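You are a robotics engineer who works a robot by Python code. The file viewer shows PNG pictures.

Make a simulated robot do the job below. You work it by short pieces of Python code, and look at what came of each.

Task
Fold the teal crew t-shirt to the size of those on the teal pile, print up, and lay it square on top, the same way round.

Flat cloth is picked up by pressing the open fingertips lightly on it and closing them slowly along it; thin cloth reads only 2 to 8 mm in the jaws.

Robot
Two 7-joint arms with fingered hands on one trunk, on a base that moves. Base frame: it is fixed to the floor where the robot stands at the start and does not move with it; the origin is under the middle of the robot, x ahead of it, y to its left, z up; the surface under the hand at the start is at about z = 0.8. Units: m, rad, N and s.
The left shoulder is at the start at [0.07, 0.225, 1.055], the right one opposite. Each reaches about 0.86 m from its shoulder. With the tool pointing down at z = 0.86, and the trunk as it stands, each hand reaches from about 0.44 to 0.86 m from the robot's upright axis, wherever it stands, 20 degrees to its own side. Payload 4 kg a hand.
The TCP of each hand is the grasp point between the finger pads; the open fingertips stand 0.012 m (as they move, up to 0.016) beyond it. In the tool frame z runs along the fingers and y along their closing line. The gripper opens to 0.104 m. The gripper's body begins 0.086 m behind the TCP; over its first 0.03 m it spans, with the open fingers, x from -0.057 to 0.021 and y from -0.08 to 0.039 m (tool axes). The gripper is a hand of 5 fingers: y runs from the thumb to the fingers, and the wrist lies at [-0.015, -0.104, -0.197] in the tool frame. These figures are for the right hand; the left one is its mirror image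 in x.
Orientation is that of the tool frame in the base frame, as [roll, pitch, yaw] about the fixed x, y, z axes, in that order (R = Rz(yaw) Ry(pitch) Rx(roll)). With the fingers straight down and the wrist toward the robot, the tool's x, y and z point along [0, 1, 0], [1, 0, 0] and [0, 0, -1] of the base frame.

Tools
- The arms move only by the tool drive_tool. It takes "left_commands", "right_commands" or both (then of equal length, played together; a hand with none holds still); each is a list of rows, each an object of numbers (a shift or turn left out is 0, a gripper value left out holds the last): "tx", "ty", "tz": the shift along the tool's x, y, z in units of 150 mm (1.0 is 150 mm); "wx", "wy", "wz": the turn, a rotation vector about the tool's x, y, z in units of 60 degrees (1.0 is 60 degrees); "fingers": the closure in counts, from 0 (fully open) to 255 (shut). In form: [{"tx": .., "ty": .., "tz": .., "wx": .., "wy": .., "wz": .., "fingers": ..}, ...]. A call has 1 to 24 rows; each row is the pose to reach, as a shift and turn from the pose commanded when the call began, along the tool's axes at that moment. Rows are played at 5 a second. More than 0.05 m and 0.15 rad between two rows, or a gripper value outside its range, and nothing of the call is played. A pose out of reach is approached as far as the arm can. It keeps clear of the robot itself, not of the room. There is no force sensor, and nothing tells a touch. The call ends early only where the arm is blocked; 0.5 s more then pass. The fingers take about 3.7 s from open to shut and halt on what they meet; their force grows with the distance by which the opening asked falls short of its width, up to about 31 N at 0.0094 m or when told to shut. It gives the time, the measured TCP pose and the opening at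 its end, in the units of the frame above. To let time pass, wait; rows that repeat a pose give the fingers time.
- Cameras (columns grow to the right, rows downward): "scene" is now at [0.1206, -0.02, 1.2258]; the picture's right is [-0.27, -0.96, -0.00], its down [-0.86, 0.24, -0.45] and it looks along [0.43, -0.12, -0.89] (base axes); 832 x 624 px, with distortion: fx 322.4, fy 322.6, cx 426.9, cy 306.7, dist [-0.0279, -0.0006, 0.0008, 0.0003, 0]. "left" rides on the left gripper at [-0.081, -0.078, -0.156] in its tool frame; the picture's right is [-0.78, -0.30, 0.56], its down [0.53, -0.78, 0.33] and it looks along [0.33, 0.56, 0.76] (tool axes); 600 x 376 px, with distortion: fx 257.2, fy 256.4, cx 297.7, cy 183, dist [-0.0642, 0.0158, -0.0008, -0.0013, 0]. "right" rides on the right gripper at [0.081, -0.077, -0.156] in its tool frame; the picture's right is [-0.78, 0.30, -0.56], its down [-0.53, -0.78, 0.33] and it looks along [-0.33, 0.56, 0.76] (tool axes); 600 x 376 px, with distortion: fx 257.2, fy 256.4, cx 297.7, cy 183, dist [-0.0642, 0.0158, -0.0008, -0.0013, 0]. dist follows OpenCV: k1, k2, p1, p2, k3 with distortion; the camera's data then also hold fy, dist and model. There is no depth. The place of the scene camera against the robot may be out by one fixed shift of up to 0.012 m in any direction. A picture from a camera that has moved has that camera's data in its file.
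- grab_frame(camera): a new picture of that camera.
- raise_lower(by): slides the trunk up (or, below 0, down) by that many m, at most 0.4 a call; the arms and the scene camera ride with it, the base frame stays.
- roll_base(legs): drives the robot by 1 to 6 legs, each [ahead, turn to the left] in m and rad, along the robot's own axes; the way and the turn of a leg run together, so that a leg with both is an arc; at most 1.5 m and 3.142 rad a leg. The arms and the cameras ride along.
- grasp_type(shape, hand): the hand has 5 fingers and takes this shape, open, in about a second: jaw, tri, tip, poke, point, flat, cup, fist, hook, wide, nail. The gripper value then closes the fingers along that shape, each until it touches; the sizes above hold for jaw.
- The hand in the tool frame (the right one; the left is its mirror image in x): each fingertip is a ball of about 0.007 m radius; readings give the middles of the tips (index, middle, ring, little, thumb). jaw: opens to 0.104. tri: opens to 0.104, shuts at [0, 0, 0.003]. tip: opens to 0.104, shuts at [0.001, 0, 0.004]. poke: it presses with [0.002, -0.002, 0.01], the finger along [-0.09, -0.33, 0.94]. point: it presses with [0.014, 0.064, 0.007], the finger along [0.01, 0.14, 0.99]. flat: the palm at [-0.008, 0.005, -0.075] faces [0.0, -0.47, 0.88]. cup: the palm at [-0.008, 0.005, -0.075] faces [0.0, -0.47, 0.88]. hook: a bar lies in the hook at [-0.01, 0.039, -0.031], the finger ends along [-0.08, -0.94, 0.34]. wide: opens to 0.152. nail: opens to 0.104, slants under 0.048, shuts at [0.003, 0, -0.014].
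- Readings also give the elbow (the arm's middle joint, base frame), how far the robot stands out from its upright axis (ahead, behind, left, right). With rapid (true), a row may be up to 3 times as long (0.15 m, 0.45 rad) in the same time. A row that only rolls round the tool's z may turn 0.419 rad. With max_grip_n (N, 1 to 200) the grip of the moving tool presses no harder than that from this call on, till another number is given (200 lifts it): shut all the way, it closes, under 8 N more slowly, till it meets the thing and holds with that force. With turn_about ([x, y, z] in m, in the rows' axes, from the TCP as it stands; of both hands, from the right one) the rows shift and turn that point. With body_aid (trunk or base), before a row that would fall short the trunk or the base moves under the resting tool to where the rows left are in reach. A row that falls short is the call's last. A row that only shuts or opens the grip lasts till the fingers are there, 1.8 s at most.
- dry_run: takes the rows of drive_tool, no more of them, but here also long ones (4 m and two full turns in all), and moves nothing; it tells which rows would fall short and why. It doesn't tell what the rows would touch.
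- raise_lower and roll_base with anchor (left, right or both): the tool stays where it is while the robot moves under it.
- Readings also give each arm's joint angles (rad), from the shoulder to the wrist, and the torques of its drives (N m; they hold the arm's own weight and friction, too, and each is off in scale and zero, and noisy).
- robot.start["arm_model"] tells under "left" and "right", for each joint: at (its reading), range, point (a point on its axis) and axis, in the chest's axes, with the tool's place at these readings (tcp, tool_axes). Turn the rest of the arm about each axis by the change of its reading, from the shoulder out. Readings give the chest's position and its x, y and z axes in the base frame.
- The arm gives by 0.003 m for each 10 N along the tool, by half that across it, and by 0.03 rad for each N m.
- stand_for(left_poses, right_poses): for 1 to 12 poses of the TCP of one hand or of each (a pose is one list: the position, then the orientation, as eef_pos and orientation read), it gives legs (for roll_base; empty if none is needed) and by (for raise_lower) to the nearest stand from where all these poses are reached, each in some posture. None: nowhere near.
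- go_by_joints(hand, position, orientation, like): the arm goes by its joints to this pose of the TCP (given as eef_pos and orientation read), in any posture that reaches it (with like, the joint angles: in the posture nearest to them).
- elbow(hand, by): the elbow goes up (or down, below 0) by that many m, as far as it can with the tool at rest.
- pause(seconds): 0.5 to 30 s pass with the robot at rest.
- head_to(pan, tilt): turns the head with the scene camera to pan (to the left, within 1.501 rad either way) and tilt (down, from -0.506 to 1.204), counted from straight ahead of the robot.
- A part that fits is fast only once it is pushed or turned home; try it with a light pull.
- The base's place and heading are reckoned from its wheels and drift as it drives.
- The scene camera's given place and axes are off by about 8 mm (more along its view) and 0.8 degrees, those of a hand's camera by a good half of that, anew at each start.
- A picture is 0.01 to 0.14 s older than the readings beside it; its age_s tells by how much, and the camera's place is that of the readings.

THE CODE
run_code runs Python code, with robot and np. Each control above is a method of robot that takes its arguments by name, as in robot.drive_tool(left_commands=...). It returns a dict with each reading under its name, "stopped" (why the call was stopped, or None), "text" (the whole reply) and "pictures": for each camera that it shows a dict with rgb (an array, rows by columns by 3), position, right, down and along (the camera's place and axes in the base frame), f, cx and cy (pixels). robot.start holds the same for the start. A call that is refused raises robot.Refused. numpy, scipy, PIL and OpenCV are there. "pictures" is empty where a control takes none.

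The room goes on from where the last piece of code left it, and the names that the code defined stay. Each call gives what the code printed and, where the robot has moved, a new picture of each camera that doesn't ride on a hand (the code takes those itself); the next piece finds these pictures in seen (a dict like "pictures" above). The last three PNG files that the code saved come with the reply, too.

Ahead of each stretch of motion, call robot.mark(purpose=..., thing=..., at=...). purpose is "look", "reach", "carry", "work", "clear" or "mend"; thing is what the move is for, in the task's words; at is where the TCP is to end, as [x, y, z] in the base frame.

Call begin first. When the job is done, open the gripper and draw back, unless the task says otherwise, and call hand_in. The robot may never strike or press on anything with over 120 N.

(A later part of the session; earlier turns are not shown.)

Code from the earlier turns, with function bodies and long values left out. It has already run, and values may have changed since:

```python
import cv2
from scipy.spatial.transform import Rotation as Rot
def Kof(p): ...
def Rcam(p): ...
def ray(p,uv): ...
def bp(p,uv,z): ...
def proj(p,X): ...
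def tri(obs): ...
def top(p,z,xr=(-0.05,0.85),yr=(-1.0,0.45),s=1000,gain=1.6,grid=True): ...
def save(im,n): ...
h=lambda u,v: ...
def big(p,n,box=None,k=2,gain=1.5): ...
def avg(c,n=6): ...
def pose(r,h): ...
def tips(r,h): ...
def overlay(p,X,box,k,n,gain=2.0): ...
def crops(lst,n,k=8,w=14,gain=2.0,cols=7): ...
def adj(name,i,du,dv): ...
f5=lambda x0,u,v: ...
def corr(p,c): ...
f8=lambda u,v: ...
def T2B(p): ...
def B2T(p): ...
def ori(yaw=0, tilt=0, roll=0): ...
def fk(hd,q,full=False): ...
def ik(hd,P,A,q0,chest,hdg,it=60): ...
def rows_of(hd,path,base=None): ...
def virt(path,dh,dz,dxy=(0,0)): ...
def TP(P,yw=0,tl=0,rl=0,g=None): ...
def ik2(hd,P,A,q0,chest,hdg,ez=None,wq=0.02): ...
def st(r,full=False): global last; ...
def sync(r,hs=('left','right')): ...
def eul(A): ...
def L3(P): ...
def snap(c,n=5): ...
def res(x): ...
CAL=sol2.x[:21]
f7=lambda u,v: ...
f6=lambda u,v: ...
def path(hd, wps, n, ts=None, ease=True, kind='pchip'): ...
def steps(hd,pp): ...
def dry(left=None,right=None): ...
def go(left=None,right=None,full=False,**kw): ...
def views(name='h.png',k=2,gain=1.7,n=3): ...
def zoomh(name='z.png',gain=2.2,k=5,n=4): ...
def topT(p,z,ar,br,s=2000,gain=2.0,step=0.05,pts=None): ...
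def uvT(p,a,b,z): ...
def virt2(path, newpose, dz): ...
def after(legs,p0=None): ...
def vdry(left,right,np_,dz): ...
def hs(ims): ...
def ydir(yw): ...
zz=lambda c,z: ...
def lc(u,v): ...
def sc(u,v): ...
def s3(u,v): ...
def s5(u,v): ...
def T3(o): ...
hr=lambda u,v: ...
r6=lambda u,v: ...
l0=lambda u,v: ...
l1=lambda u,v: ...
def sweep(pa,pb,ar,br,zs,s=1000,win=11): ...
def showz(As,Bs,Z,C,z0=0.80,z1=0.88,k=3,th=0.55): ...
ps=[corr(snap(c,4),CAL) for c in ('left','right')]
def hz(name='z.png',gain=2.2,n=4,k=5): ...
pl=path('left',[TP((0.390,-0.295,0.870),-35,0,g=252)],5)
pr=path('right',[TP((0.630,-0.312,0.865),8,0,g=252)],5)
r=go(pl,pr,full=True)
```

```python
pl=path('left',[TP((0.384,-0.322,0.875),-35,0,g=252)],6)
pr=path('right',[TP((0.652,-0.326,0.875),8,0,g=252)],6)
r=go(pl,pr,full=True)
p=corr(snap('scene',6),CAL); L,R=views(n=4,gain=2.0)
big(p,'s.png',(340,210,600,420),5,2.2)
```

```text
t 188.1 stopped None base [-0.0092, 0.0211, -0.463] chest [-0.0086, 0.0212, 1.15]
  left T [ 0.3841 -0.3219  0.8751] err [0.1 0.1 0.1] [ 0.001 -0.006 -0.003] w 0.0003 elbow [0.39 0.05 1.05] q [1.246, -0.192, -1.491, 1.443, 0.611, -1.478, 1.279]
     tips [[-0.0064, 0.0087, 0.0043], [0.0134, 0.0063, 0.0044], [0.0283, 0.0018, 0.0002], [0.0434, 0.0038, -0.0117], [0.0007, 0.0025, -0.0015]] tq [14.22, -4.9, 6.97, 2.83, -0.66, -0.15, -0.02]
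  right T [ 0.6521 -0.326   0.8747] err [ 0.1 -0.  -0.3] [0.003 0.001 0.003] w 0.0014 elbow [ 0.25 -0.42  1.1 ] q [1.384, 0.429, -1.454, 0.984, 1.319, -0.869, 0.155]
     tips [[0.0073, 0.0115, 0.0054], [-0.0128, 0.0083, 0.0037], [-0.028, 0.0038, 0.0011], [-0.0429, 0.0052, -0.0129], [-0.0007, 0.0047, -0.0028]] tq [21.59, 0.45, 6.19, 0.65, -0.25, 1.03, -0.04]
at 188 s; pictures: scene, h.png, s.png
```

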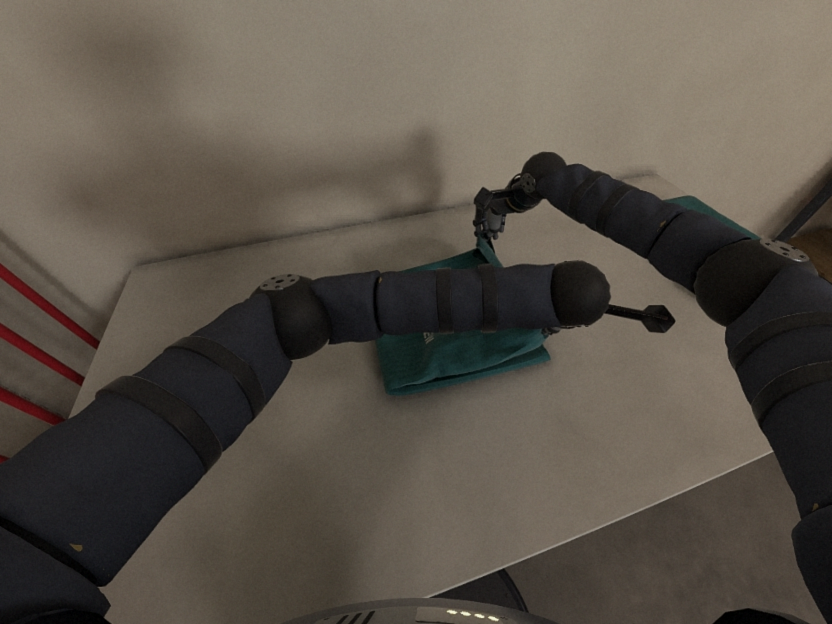

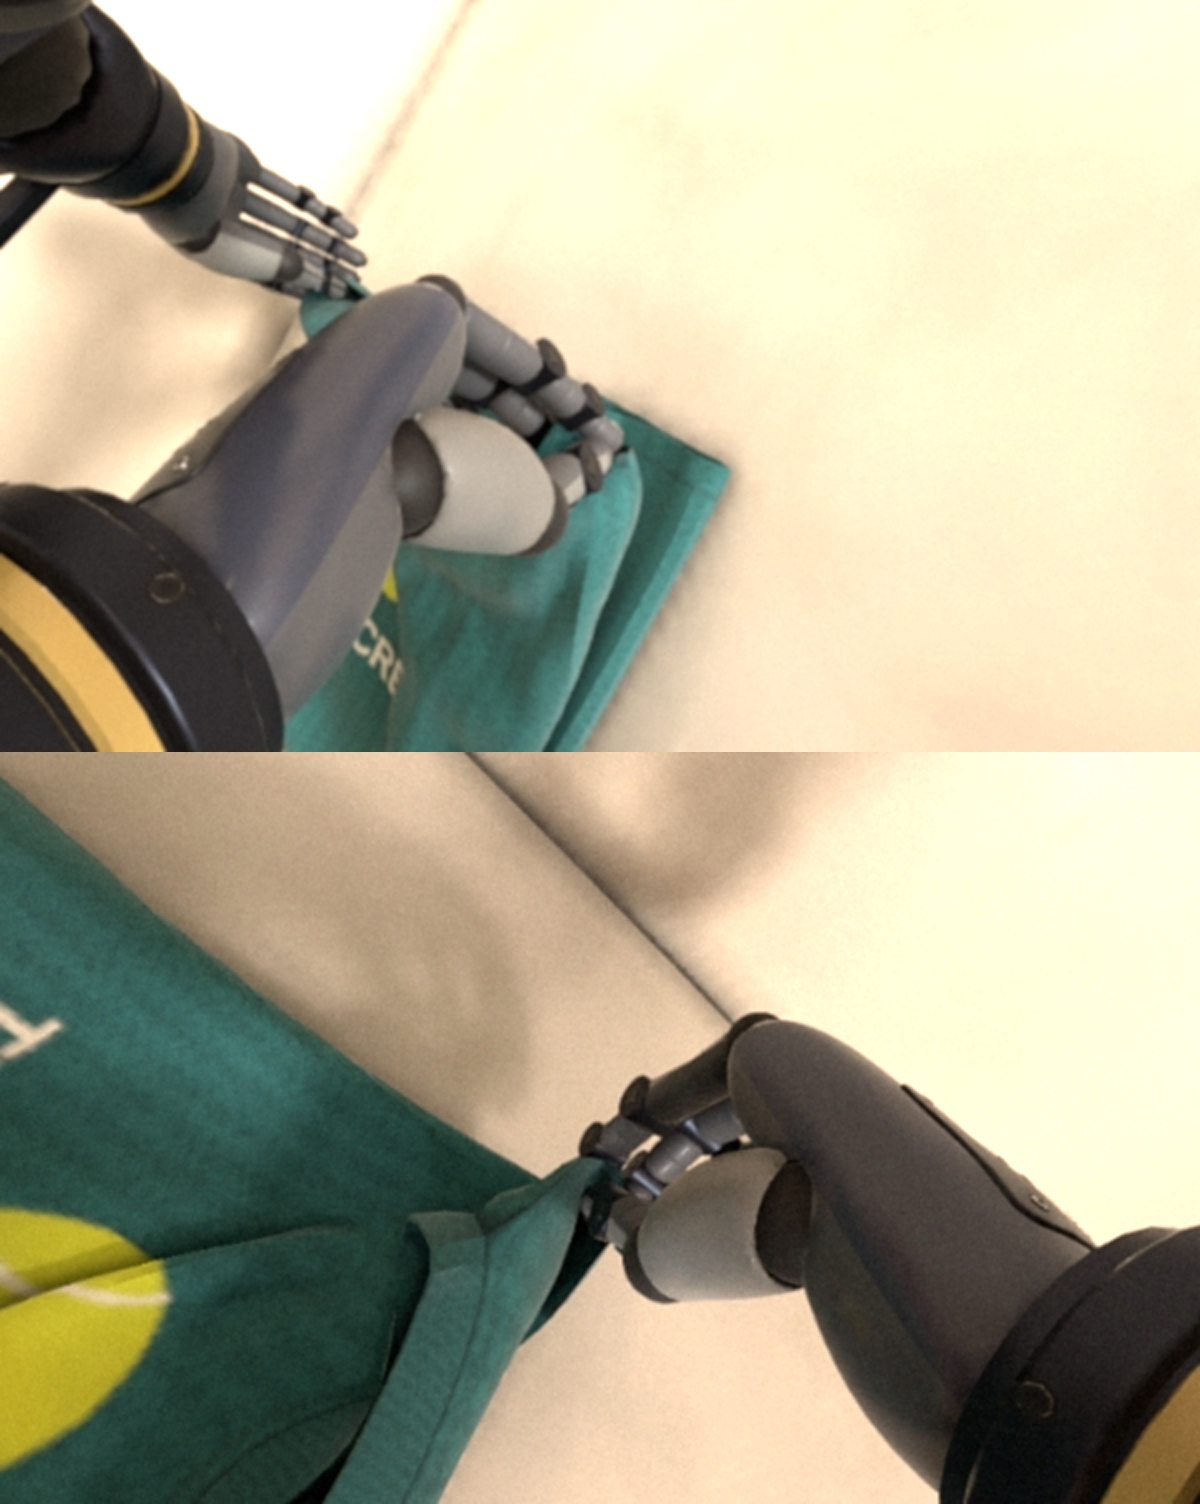

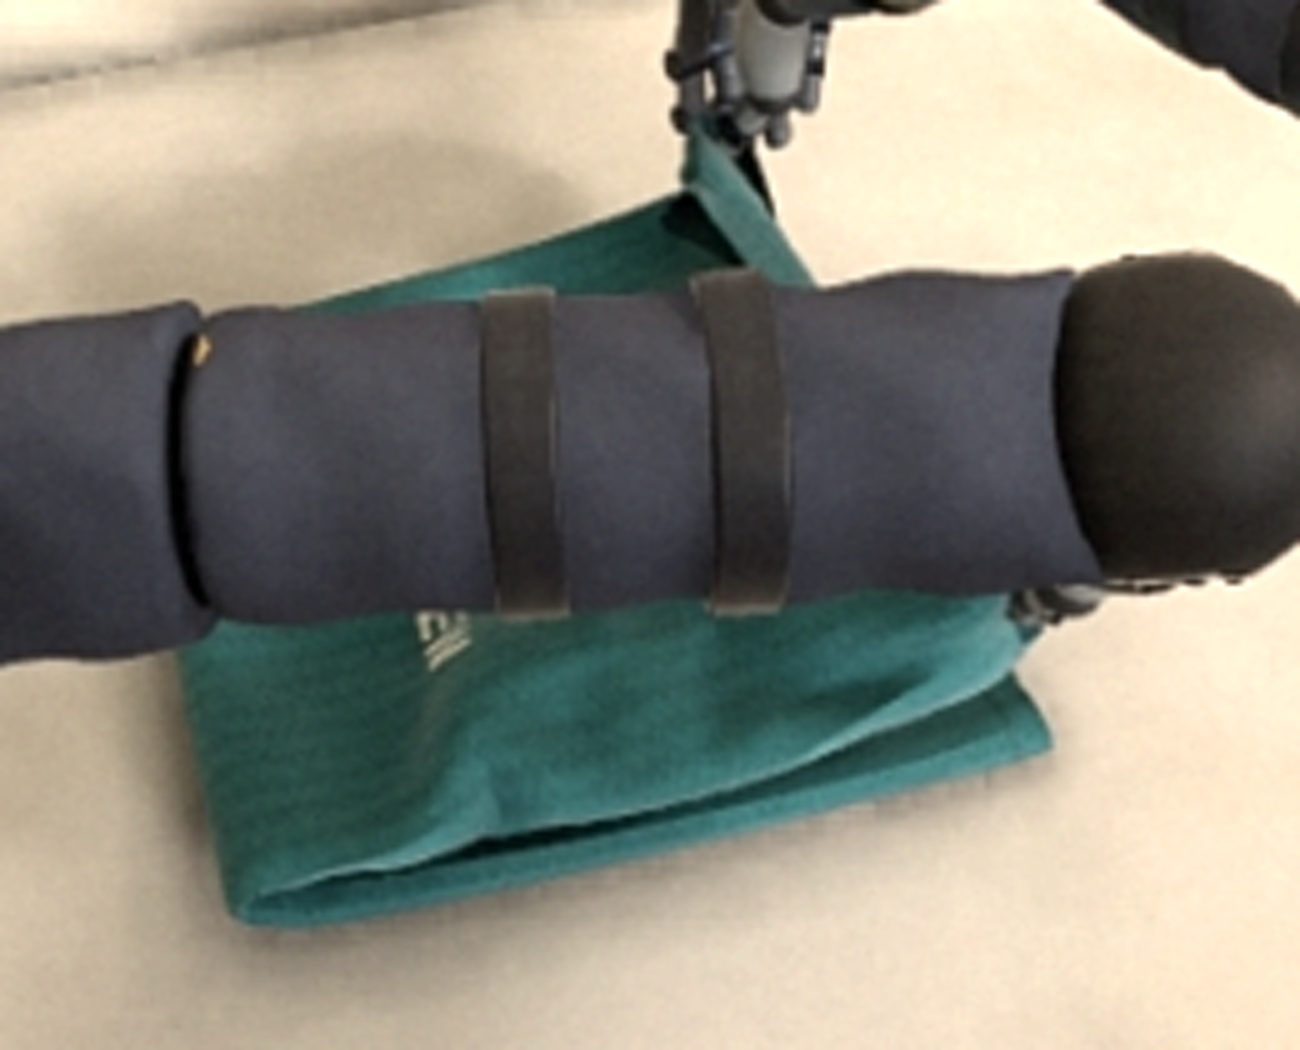

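```python
s5b=lambda u,v:(340+(u+.5)/5-.5,210+(v+.5)/5-.5)
print('collar tip far',T3(tri([(R,hr(410,1218)),(p,s5b(675,205))])))
for nm,uv,z in [('fold near',(232,905),0.812),('fold',(180,660),0.815),('hem near',(1053,745),0.805),('edge',(600,850),0.805)]:
    print(nm,B2T(bp(p,s5b(*uv),z)).round(3))
print('hem near L',B2T(bp(L,h(730,465),0.807)).round(3))
a=topT(L,0.84,(0.32,0.70),(-0.42,-0.08),2400,1.8); b=topT(R,0.85,(0.32,0.70),(-0.42,-0.08),2400,2.4)
save(hs([a,b]),'u.png')
print(B2T(R['position']))
```

```text
collar tip far (array([ 0.606, -0.277,  0.892]), [0.0033, 0.0033])
fold near [[ 0.389 -0.034  0.812]]
fold [[ 0.493 -0.037  0.815]]
hem near [[ 0.365 -0.344  0.805]]
edge [[ 0.375 -0.165  0.805]]
hem near L [[ 0.366 -0.344  0.807]]
[ 0.566  -0.2587  1.0287]
at 188 s; pictures: u.png
```

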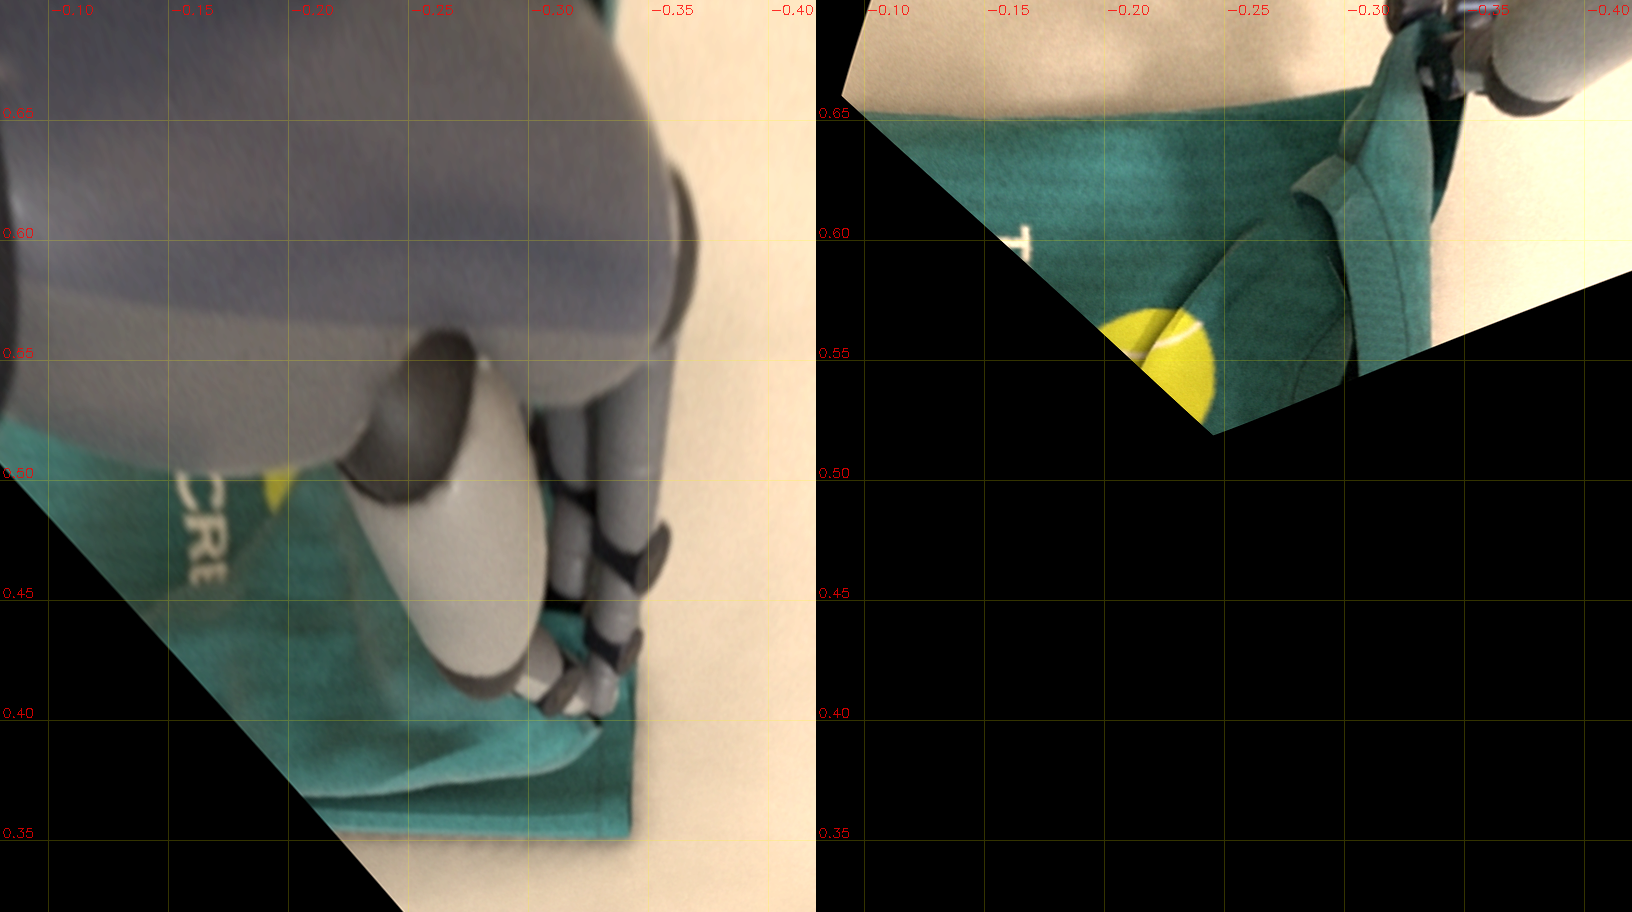

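```python
def rolla(A,deg): return Rot.from_rotvec(T2B((1,0,0)).ravel()*np.radians(deg)).as_matrix()@A
print(T2B((1,0,0)))
pl=path('left',[(T2B((0.383,-0.326,0.850)),rolla(ori(-38,0),12),252)],10)
pr=path('right',[(T2B((0.648,-0.328,0.850)),rolla(ori(8,0),45),252)],10)
dry(pl,pr)
```

```text
[ 0.9852 -0.1714  0.    ]
right hand would fall short: row 10 (row 10: the arm would meet the other arm; short by 0.002 m and 0.07 rad; the last pose is in reach with the trunk moved by -0.05 m; with body_aid the robot looks for a place from which the rows are in reach)
left max step [0.003 0.027]
right max step [0.003 0.097]
at 188 s; pictures: scene
```

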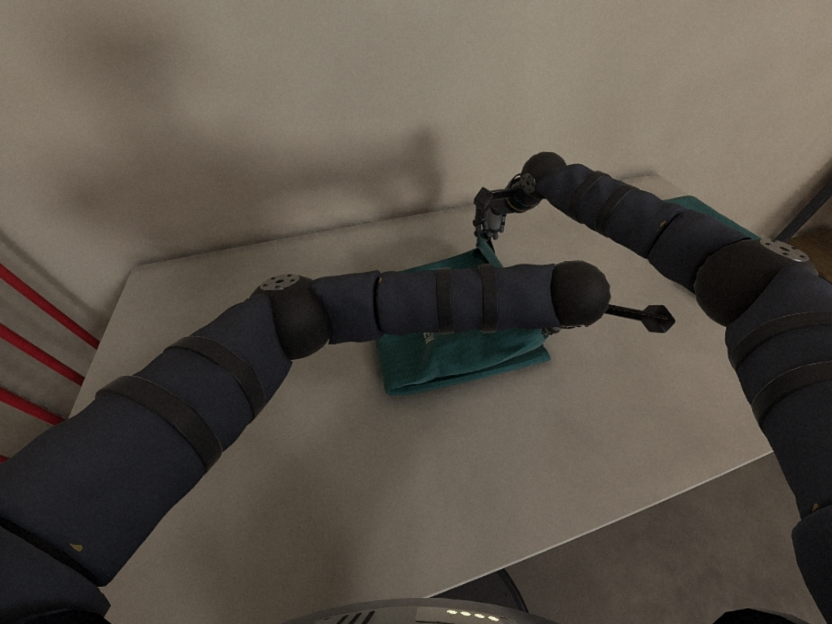

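```python
pl=path('left',[TP((0.383,-0.324,0.848),-42,0,g=252)],10)
pr=path('right',[(T2B((0.648,-0.326,0.850)),rolla(ori(8,0),45),252)],10)
dry(pl,pr)
d=robot.dry_run(left_commands=rows_of('left',pl),right_commands=rows_of('right',pr))
if 'every row' in d['text']:
    robot.mark(purpose='work',thing='teal crew t-shirt',at=[float(x) for x in T2B((0.648,-0.326,0.85)).ravel()])
    r=go(pl,pr,full=True)
    p=corr(snap('scene',6),CAL); L,R=views(n=4,gain=2.0)
    big(p,'s.png',(340,210,600,420),5,2.2)
```

```text
every row is in reach
left max step [0.003 0.015]
right max step [0.003 0.097]
t 190.7 stopped None base [-0.0092, 0.0211, -0.463] chest [-0.0088, 0.021, 1.1493]
  left T [ 0.3831 -0.3241  0.848 ] err [ 0.1 -0.1  0. ] [ 0.002 -0.001 -0.004] w 0.0003 elbow [0.39 0.06 1.04] q [1.22, -0.162, -1.534, 1.431, 0.623, -1.349, 1.187]
     tips [[-0.0064, 0.0087, 0.0043], [0.0134, 0.0063, 0.0044], [0.0283, 0.0018, 0.0002], [0.0434, 0.0038, -0.0117], [0.0007, 0.0025, -0.0015]] tq [13.68, -4.31, 6.95, 3.01, -0.6, 0.0, -0.11]
  right T [ 0.6475 -0.3256  0.8511] err [-0.5  0.4  1.1] [-0.016  0.    -0.   ] w 0.001 elbow [ 0.28 -0.35  1.06] q [1.257, 0.194, -0.904, 0.106, 2.026, -1.133, -0.674]
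     tips [[0.0073, 0.0125, 0.0045], [-0.0128, 0.0083, 0.0037], [-0.028, 0.0038, 0.0011], [-0.0429, 0.0052, -0.0129], [-0.0007, 0.0047, -0.0028]] tq [21.65, 0.65, 1.39, 3.94, 0.81, 0.16, -0.01]
at 191 s; pictures: scene, h.png, s.png
```

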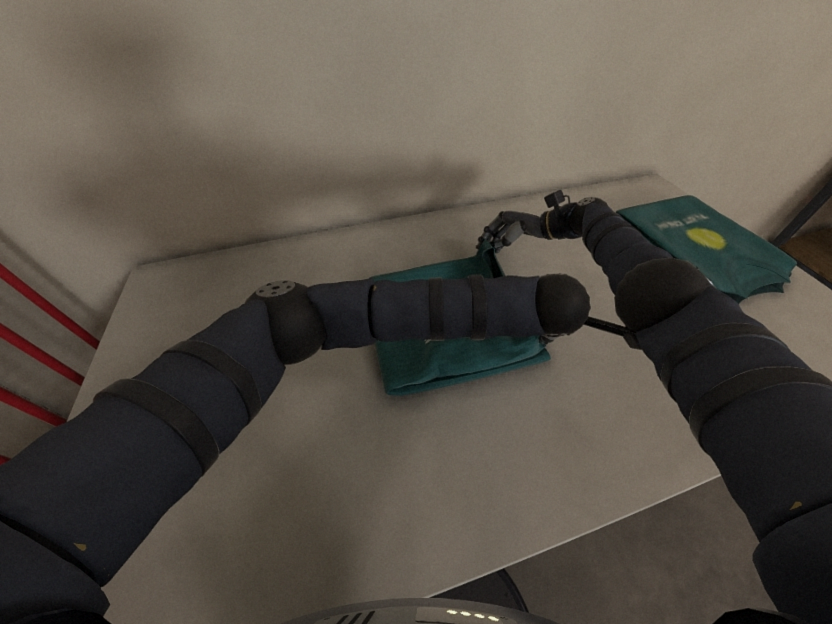

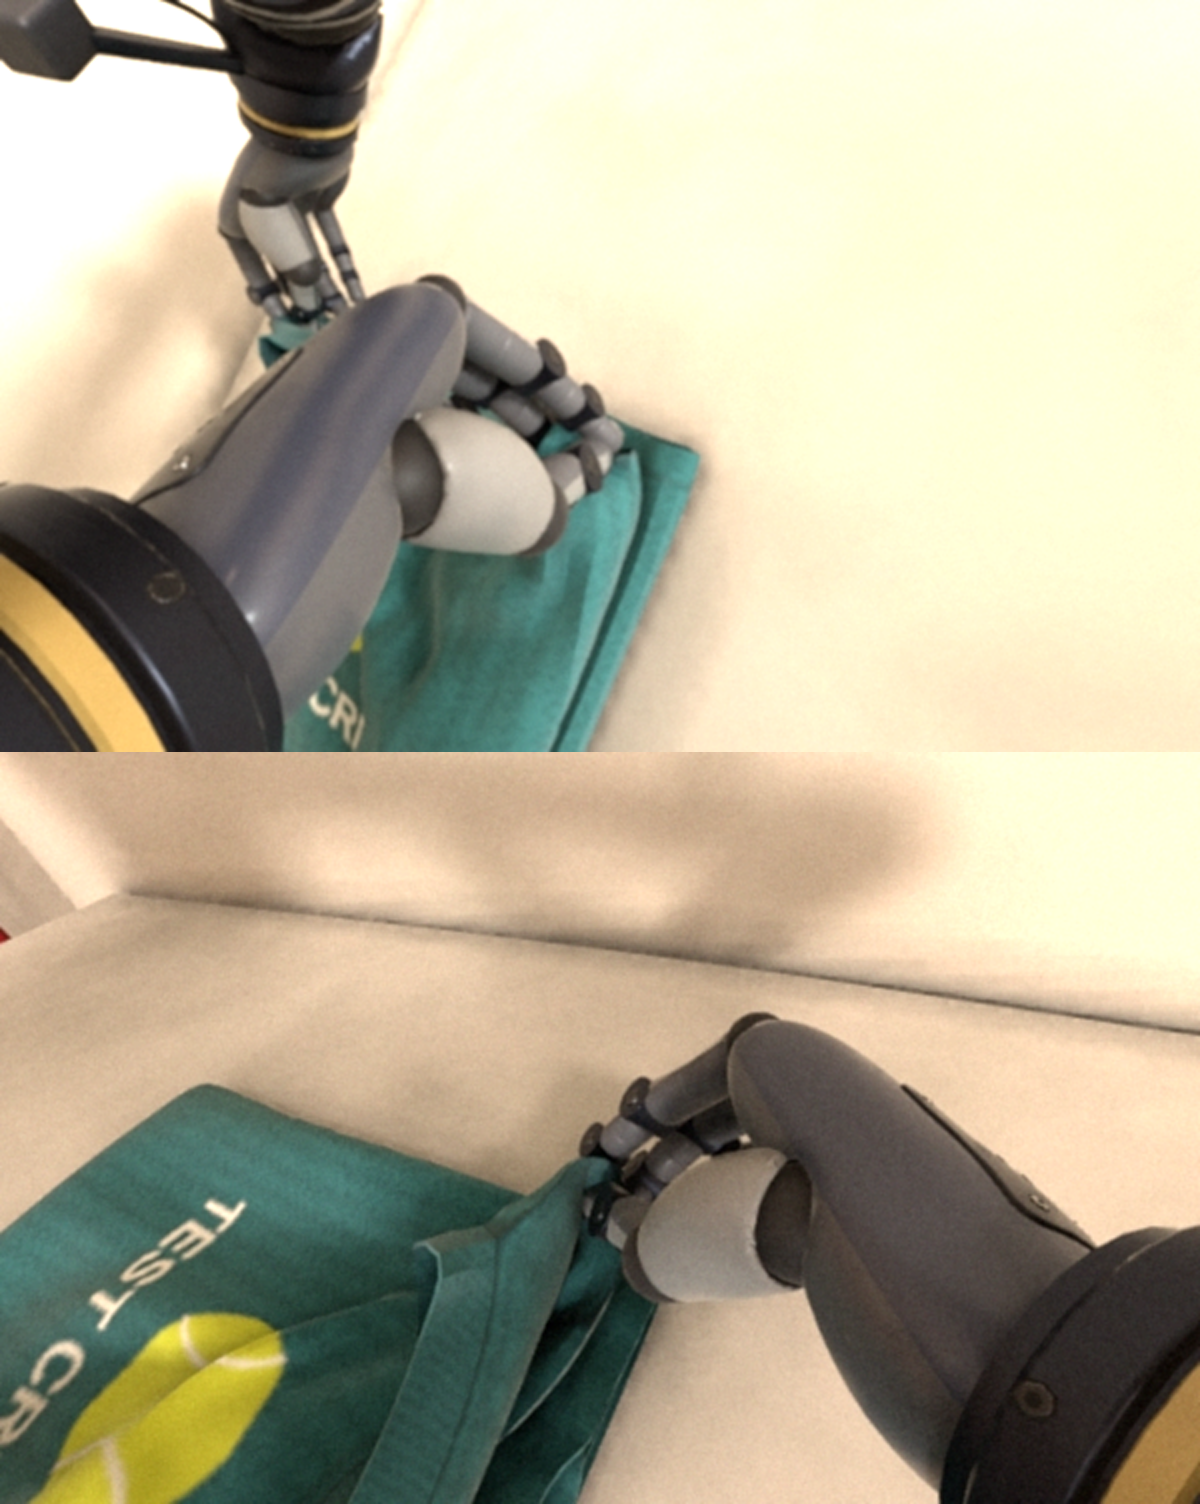

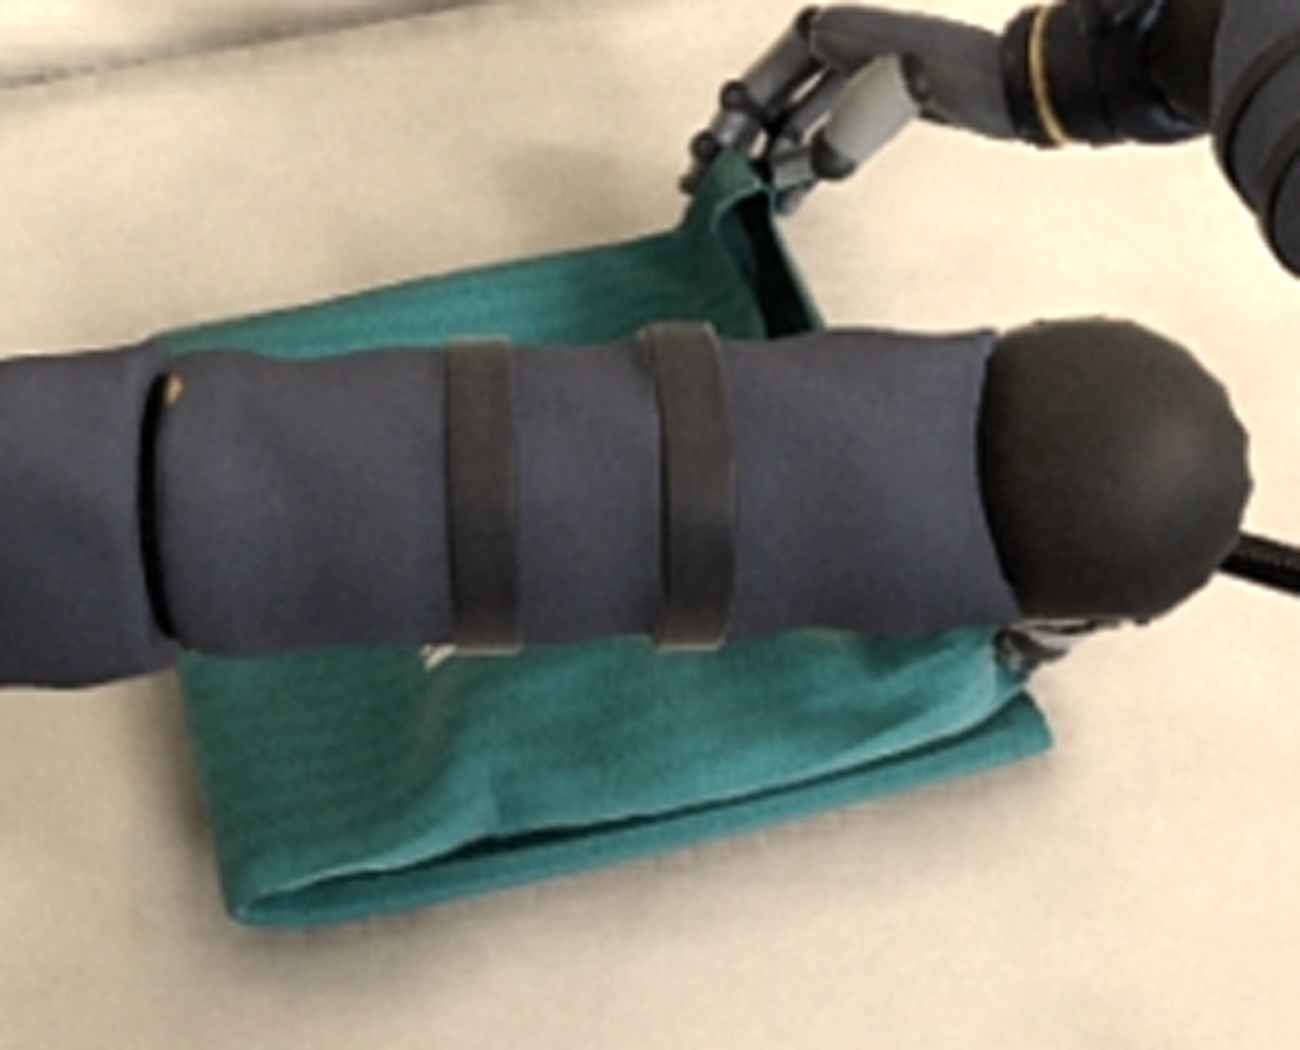

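```python
AR=rolla(ori(8,0),45)
pl=path('left',[TP((0.383,-0.324,0.842),-42,0,g=215),TP((0.383,-0.324,0.842),-42,0,g=175)],6,ease=False)
pr=path('right',[(T2B((0.647,-0.326,0.844)),AR,215),(T2B((0.643,-0.328,0.843)),AR,180)],6,ease=False)
dry(pl,pr)
robot.mark(purpose='clear',thing='teal crew t-shirt',at=[float(x) for x in T2B((0.62,-0.38,0.90)).ravel()])
r=go(pl,pr,full=True)
L,R=hz()
```

```text
every row is in reach
left max step [0.002 0.   ]
right max step [0.002 0.   ]
t 192.6 stopped None base [-0.0092, 0.0211, -0.463] chest [-0.0086, 0.0211, 1.149]
  left T [ 0.3833 -0.324   0.8418] err [ 0.3  0.  -0.2] [ 0.001  0.001 -0.004] w 0.032 elbow [0.39 0.06 1.04] q [1.211, -0.161, -1.539, 1.426, 0.614, -1.339, 1.189]
     tips [[-0.0066, 0.0237, 0.0038], [0.0115, 0.0225, 0.0039], [0.0269, 0.0245, 0.0001], [0.0429, 0.0253, -0.0119], [0.0003, -0.0237, 0.0033]] tq [14.28, -4.82, 7.38, 2.5, -0.76, -0.06, -0.14]
  right T [ 0.6423 -0.3274  0.8438] err [-0.7  0.6  0.8] [-0.018  0.004 -0.001] w 0.0286 elbow [ 0.26 -0.37  1.04] q [1.194, 0.262, -0.901, 0.272, 2.002, -1.094, -0.6]
     tips [[0.0057, 0.0219, 0.0036], [-0.0113, 0.0212, 0.0038], [-0.0276, 0.022, 0.0002], [-0.0432, 0.0235, -0.0126], [0.0003, -0.023, 0.0026]] tq [21.43, 1.02, 2.13, 3.6, 0.74, 0.2, -0.09]
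at 193 s; pictures: scene, z.png
```

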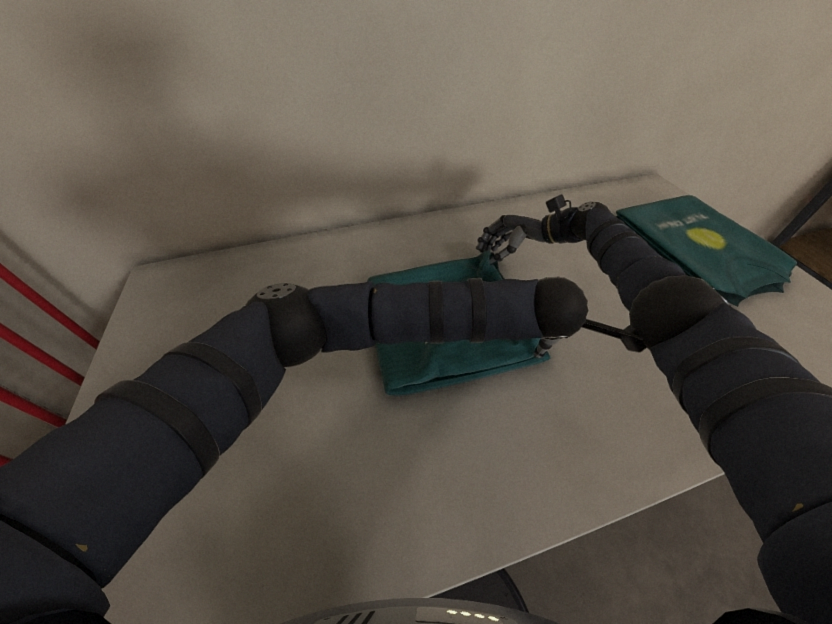

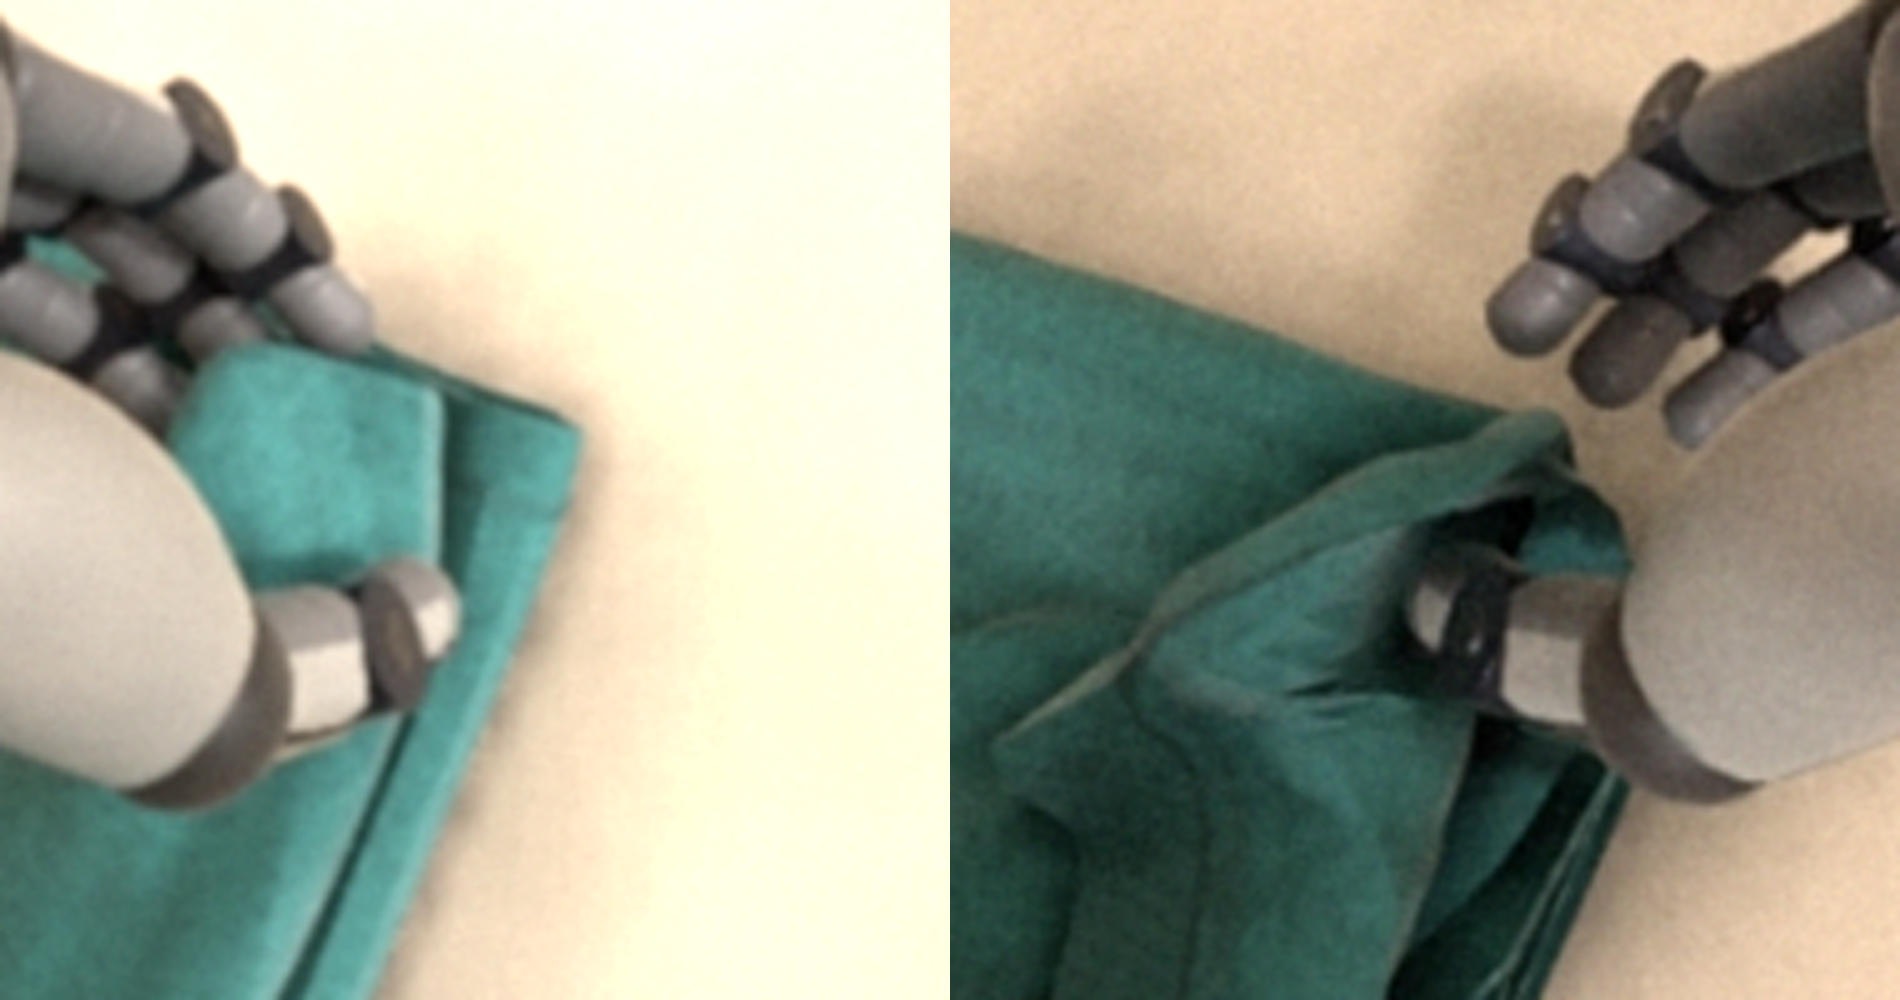

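```python
zt=B2T(AR[:,2]).ravel(); print(zt)
pl=path('left',[TP((0.386,-0.325,0.872),-42,0,g=135),TP((0.39,-0.24,0.95),-36,0,g=120),TP((0.39,0.06,1.0),-10,0,g=110)],20,ts=[0.2,0.45,1.0])
pr=path('right',[(T2B(np.array((0.643,-0.328,0.843))-0.04*zt),AR,170),(T2B((0.60,-0.35,0.92)),rolla(ori(20,0),22),150),TP((0.535,-0.31,0.93),55,0,g=130)],20,ts=[0.25,0.6,1.0])
dry(pl,pr)
```

```text
[ 0.      0.7071 -0.7071]
left hand would fall short: row 19, 20 (row 19: joint 4 at its end (1 is at the shoulder); short by 0.018 m and 0.035 rad; the last pose is in reach with the trunk moved by -0.1 m; with body_aid the robot looks for a place from which the rows are in reach)
right hand would fall short: row 3, 4, 5 (row 3: the arm is stretched; short by 0.009 m and 0.0 rad; another posture of the arm reaches the last pose; with body_aid the robot looks for a place from which the rows are in reach)
left max step [0.034 0.048]
right max step [0.013 0.107]
at 193 s; pictures: scene
```

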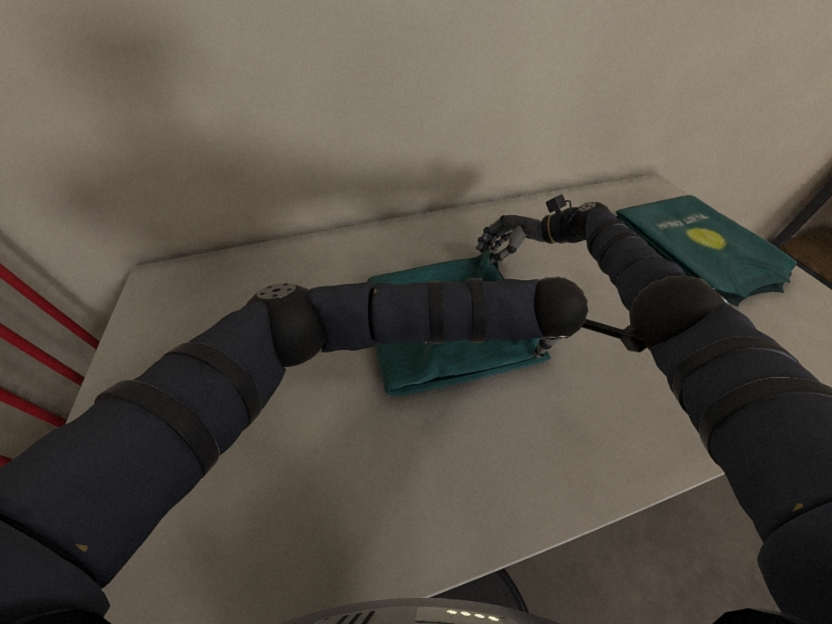

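```python
pl=path('left',[TP((0.386,-0.325,0.872),-42,0,g=135),TP((0.40,-0.23,0.95),-36,0,g=120),TP((0.47,0.08,0.98),-10,5,g=110)],20,ts=[0.2,0.45,1.0])
pr=path('right',[(T2B(np.array((0.640,-0.328,0.843))-0.04*zt),rolla(ori(8,0),33),175),(T2B((0.60,-0.35,0.92)),rolla(ori(22,0),14),150),TP((0.535,-0.31,0.93),55,0,g=130)],20,ts=[0.25,0.6,1.0])
dry(pl,pr)
d=robot.dry_run(left_commands=rows_of('left',pl),right_commands=rows_of('right',pr))
if 'every row' in d['text']:
    robot.mark(purpose='clear',thing='teal crew t-shirt',at=[float(x) for x in T2B((0.535,-0.31,0.93)).ravel()])
    r=go(pl,pr)
    p=corr(snap('scene',6),CAL); L,R=views(n=4,gain=2.0)
    big(p,'s.png',(340,210,600,420),5,2.2)
    a=topT(p,0.83,(0.32,0.72),(-0.42,0.02),2000,2.0); b=topT(R,0.83,(0.32,0.72),(-0.42,0.02),2000,2.2)
    save(hs([a,b]),'u.png')
```

```text
every row is in reach
left max step [0.037 0.049]
right max step [0.013 0.084]
t 197.5 stopped None base [-0.0092, 0.0211, -0.463] chest [-0.0087, 0.0209, 1.149]
  left T [0.4694 0.0796 0.9801] err [-0.6 -0.4  0.1] [-0.002 -0.001 -0.006] w 0.0581 elbow [0.37 0.42 1.12] q [1.396, 1.028, -1.302, 2.454, 0.871, -1.648, 1.443]
  right T [ 0.534  -0.3088  0.9304] err [-1.   1.2  0.4] [-0.018  0.001  0.001] w 0.0491 elbow [ 0.19 -0.48  1.09] q [1.337, 0.679, -1.239, 1.33, 1.731, -1.196, -0.698]
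at 198 s; pictures: scene, h.png, s.png, u.png
```

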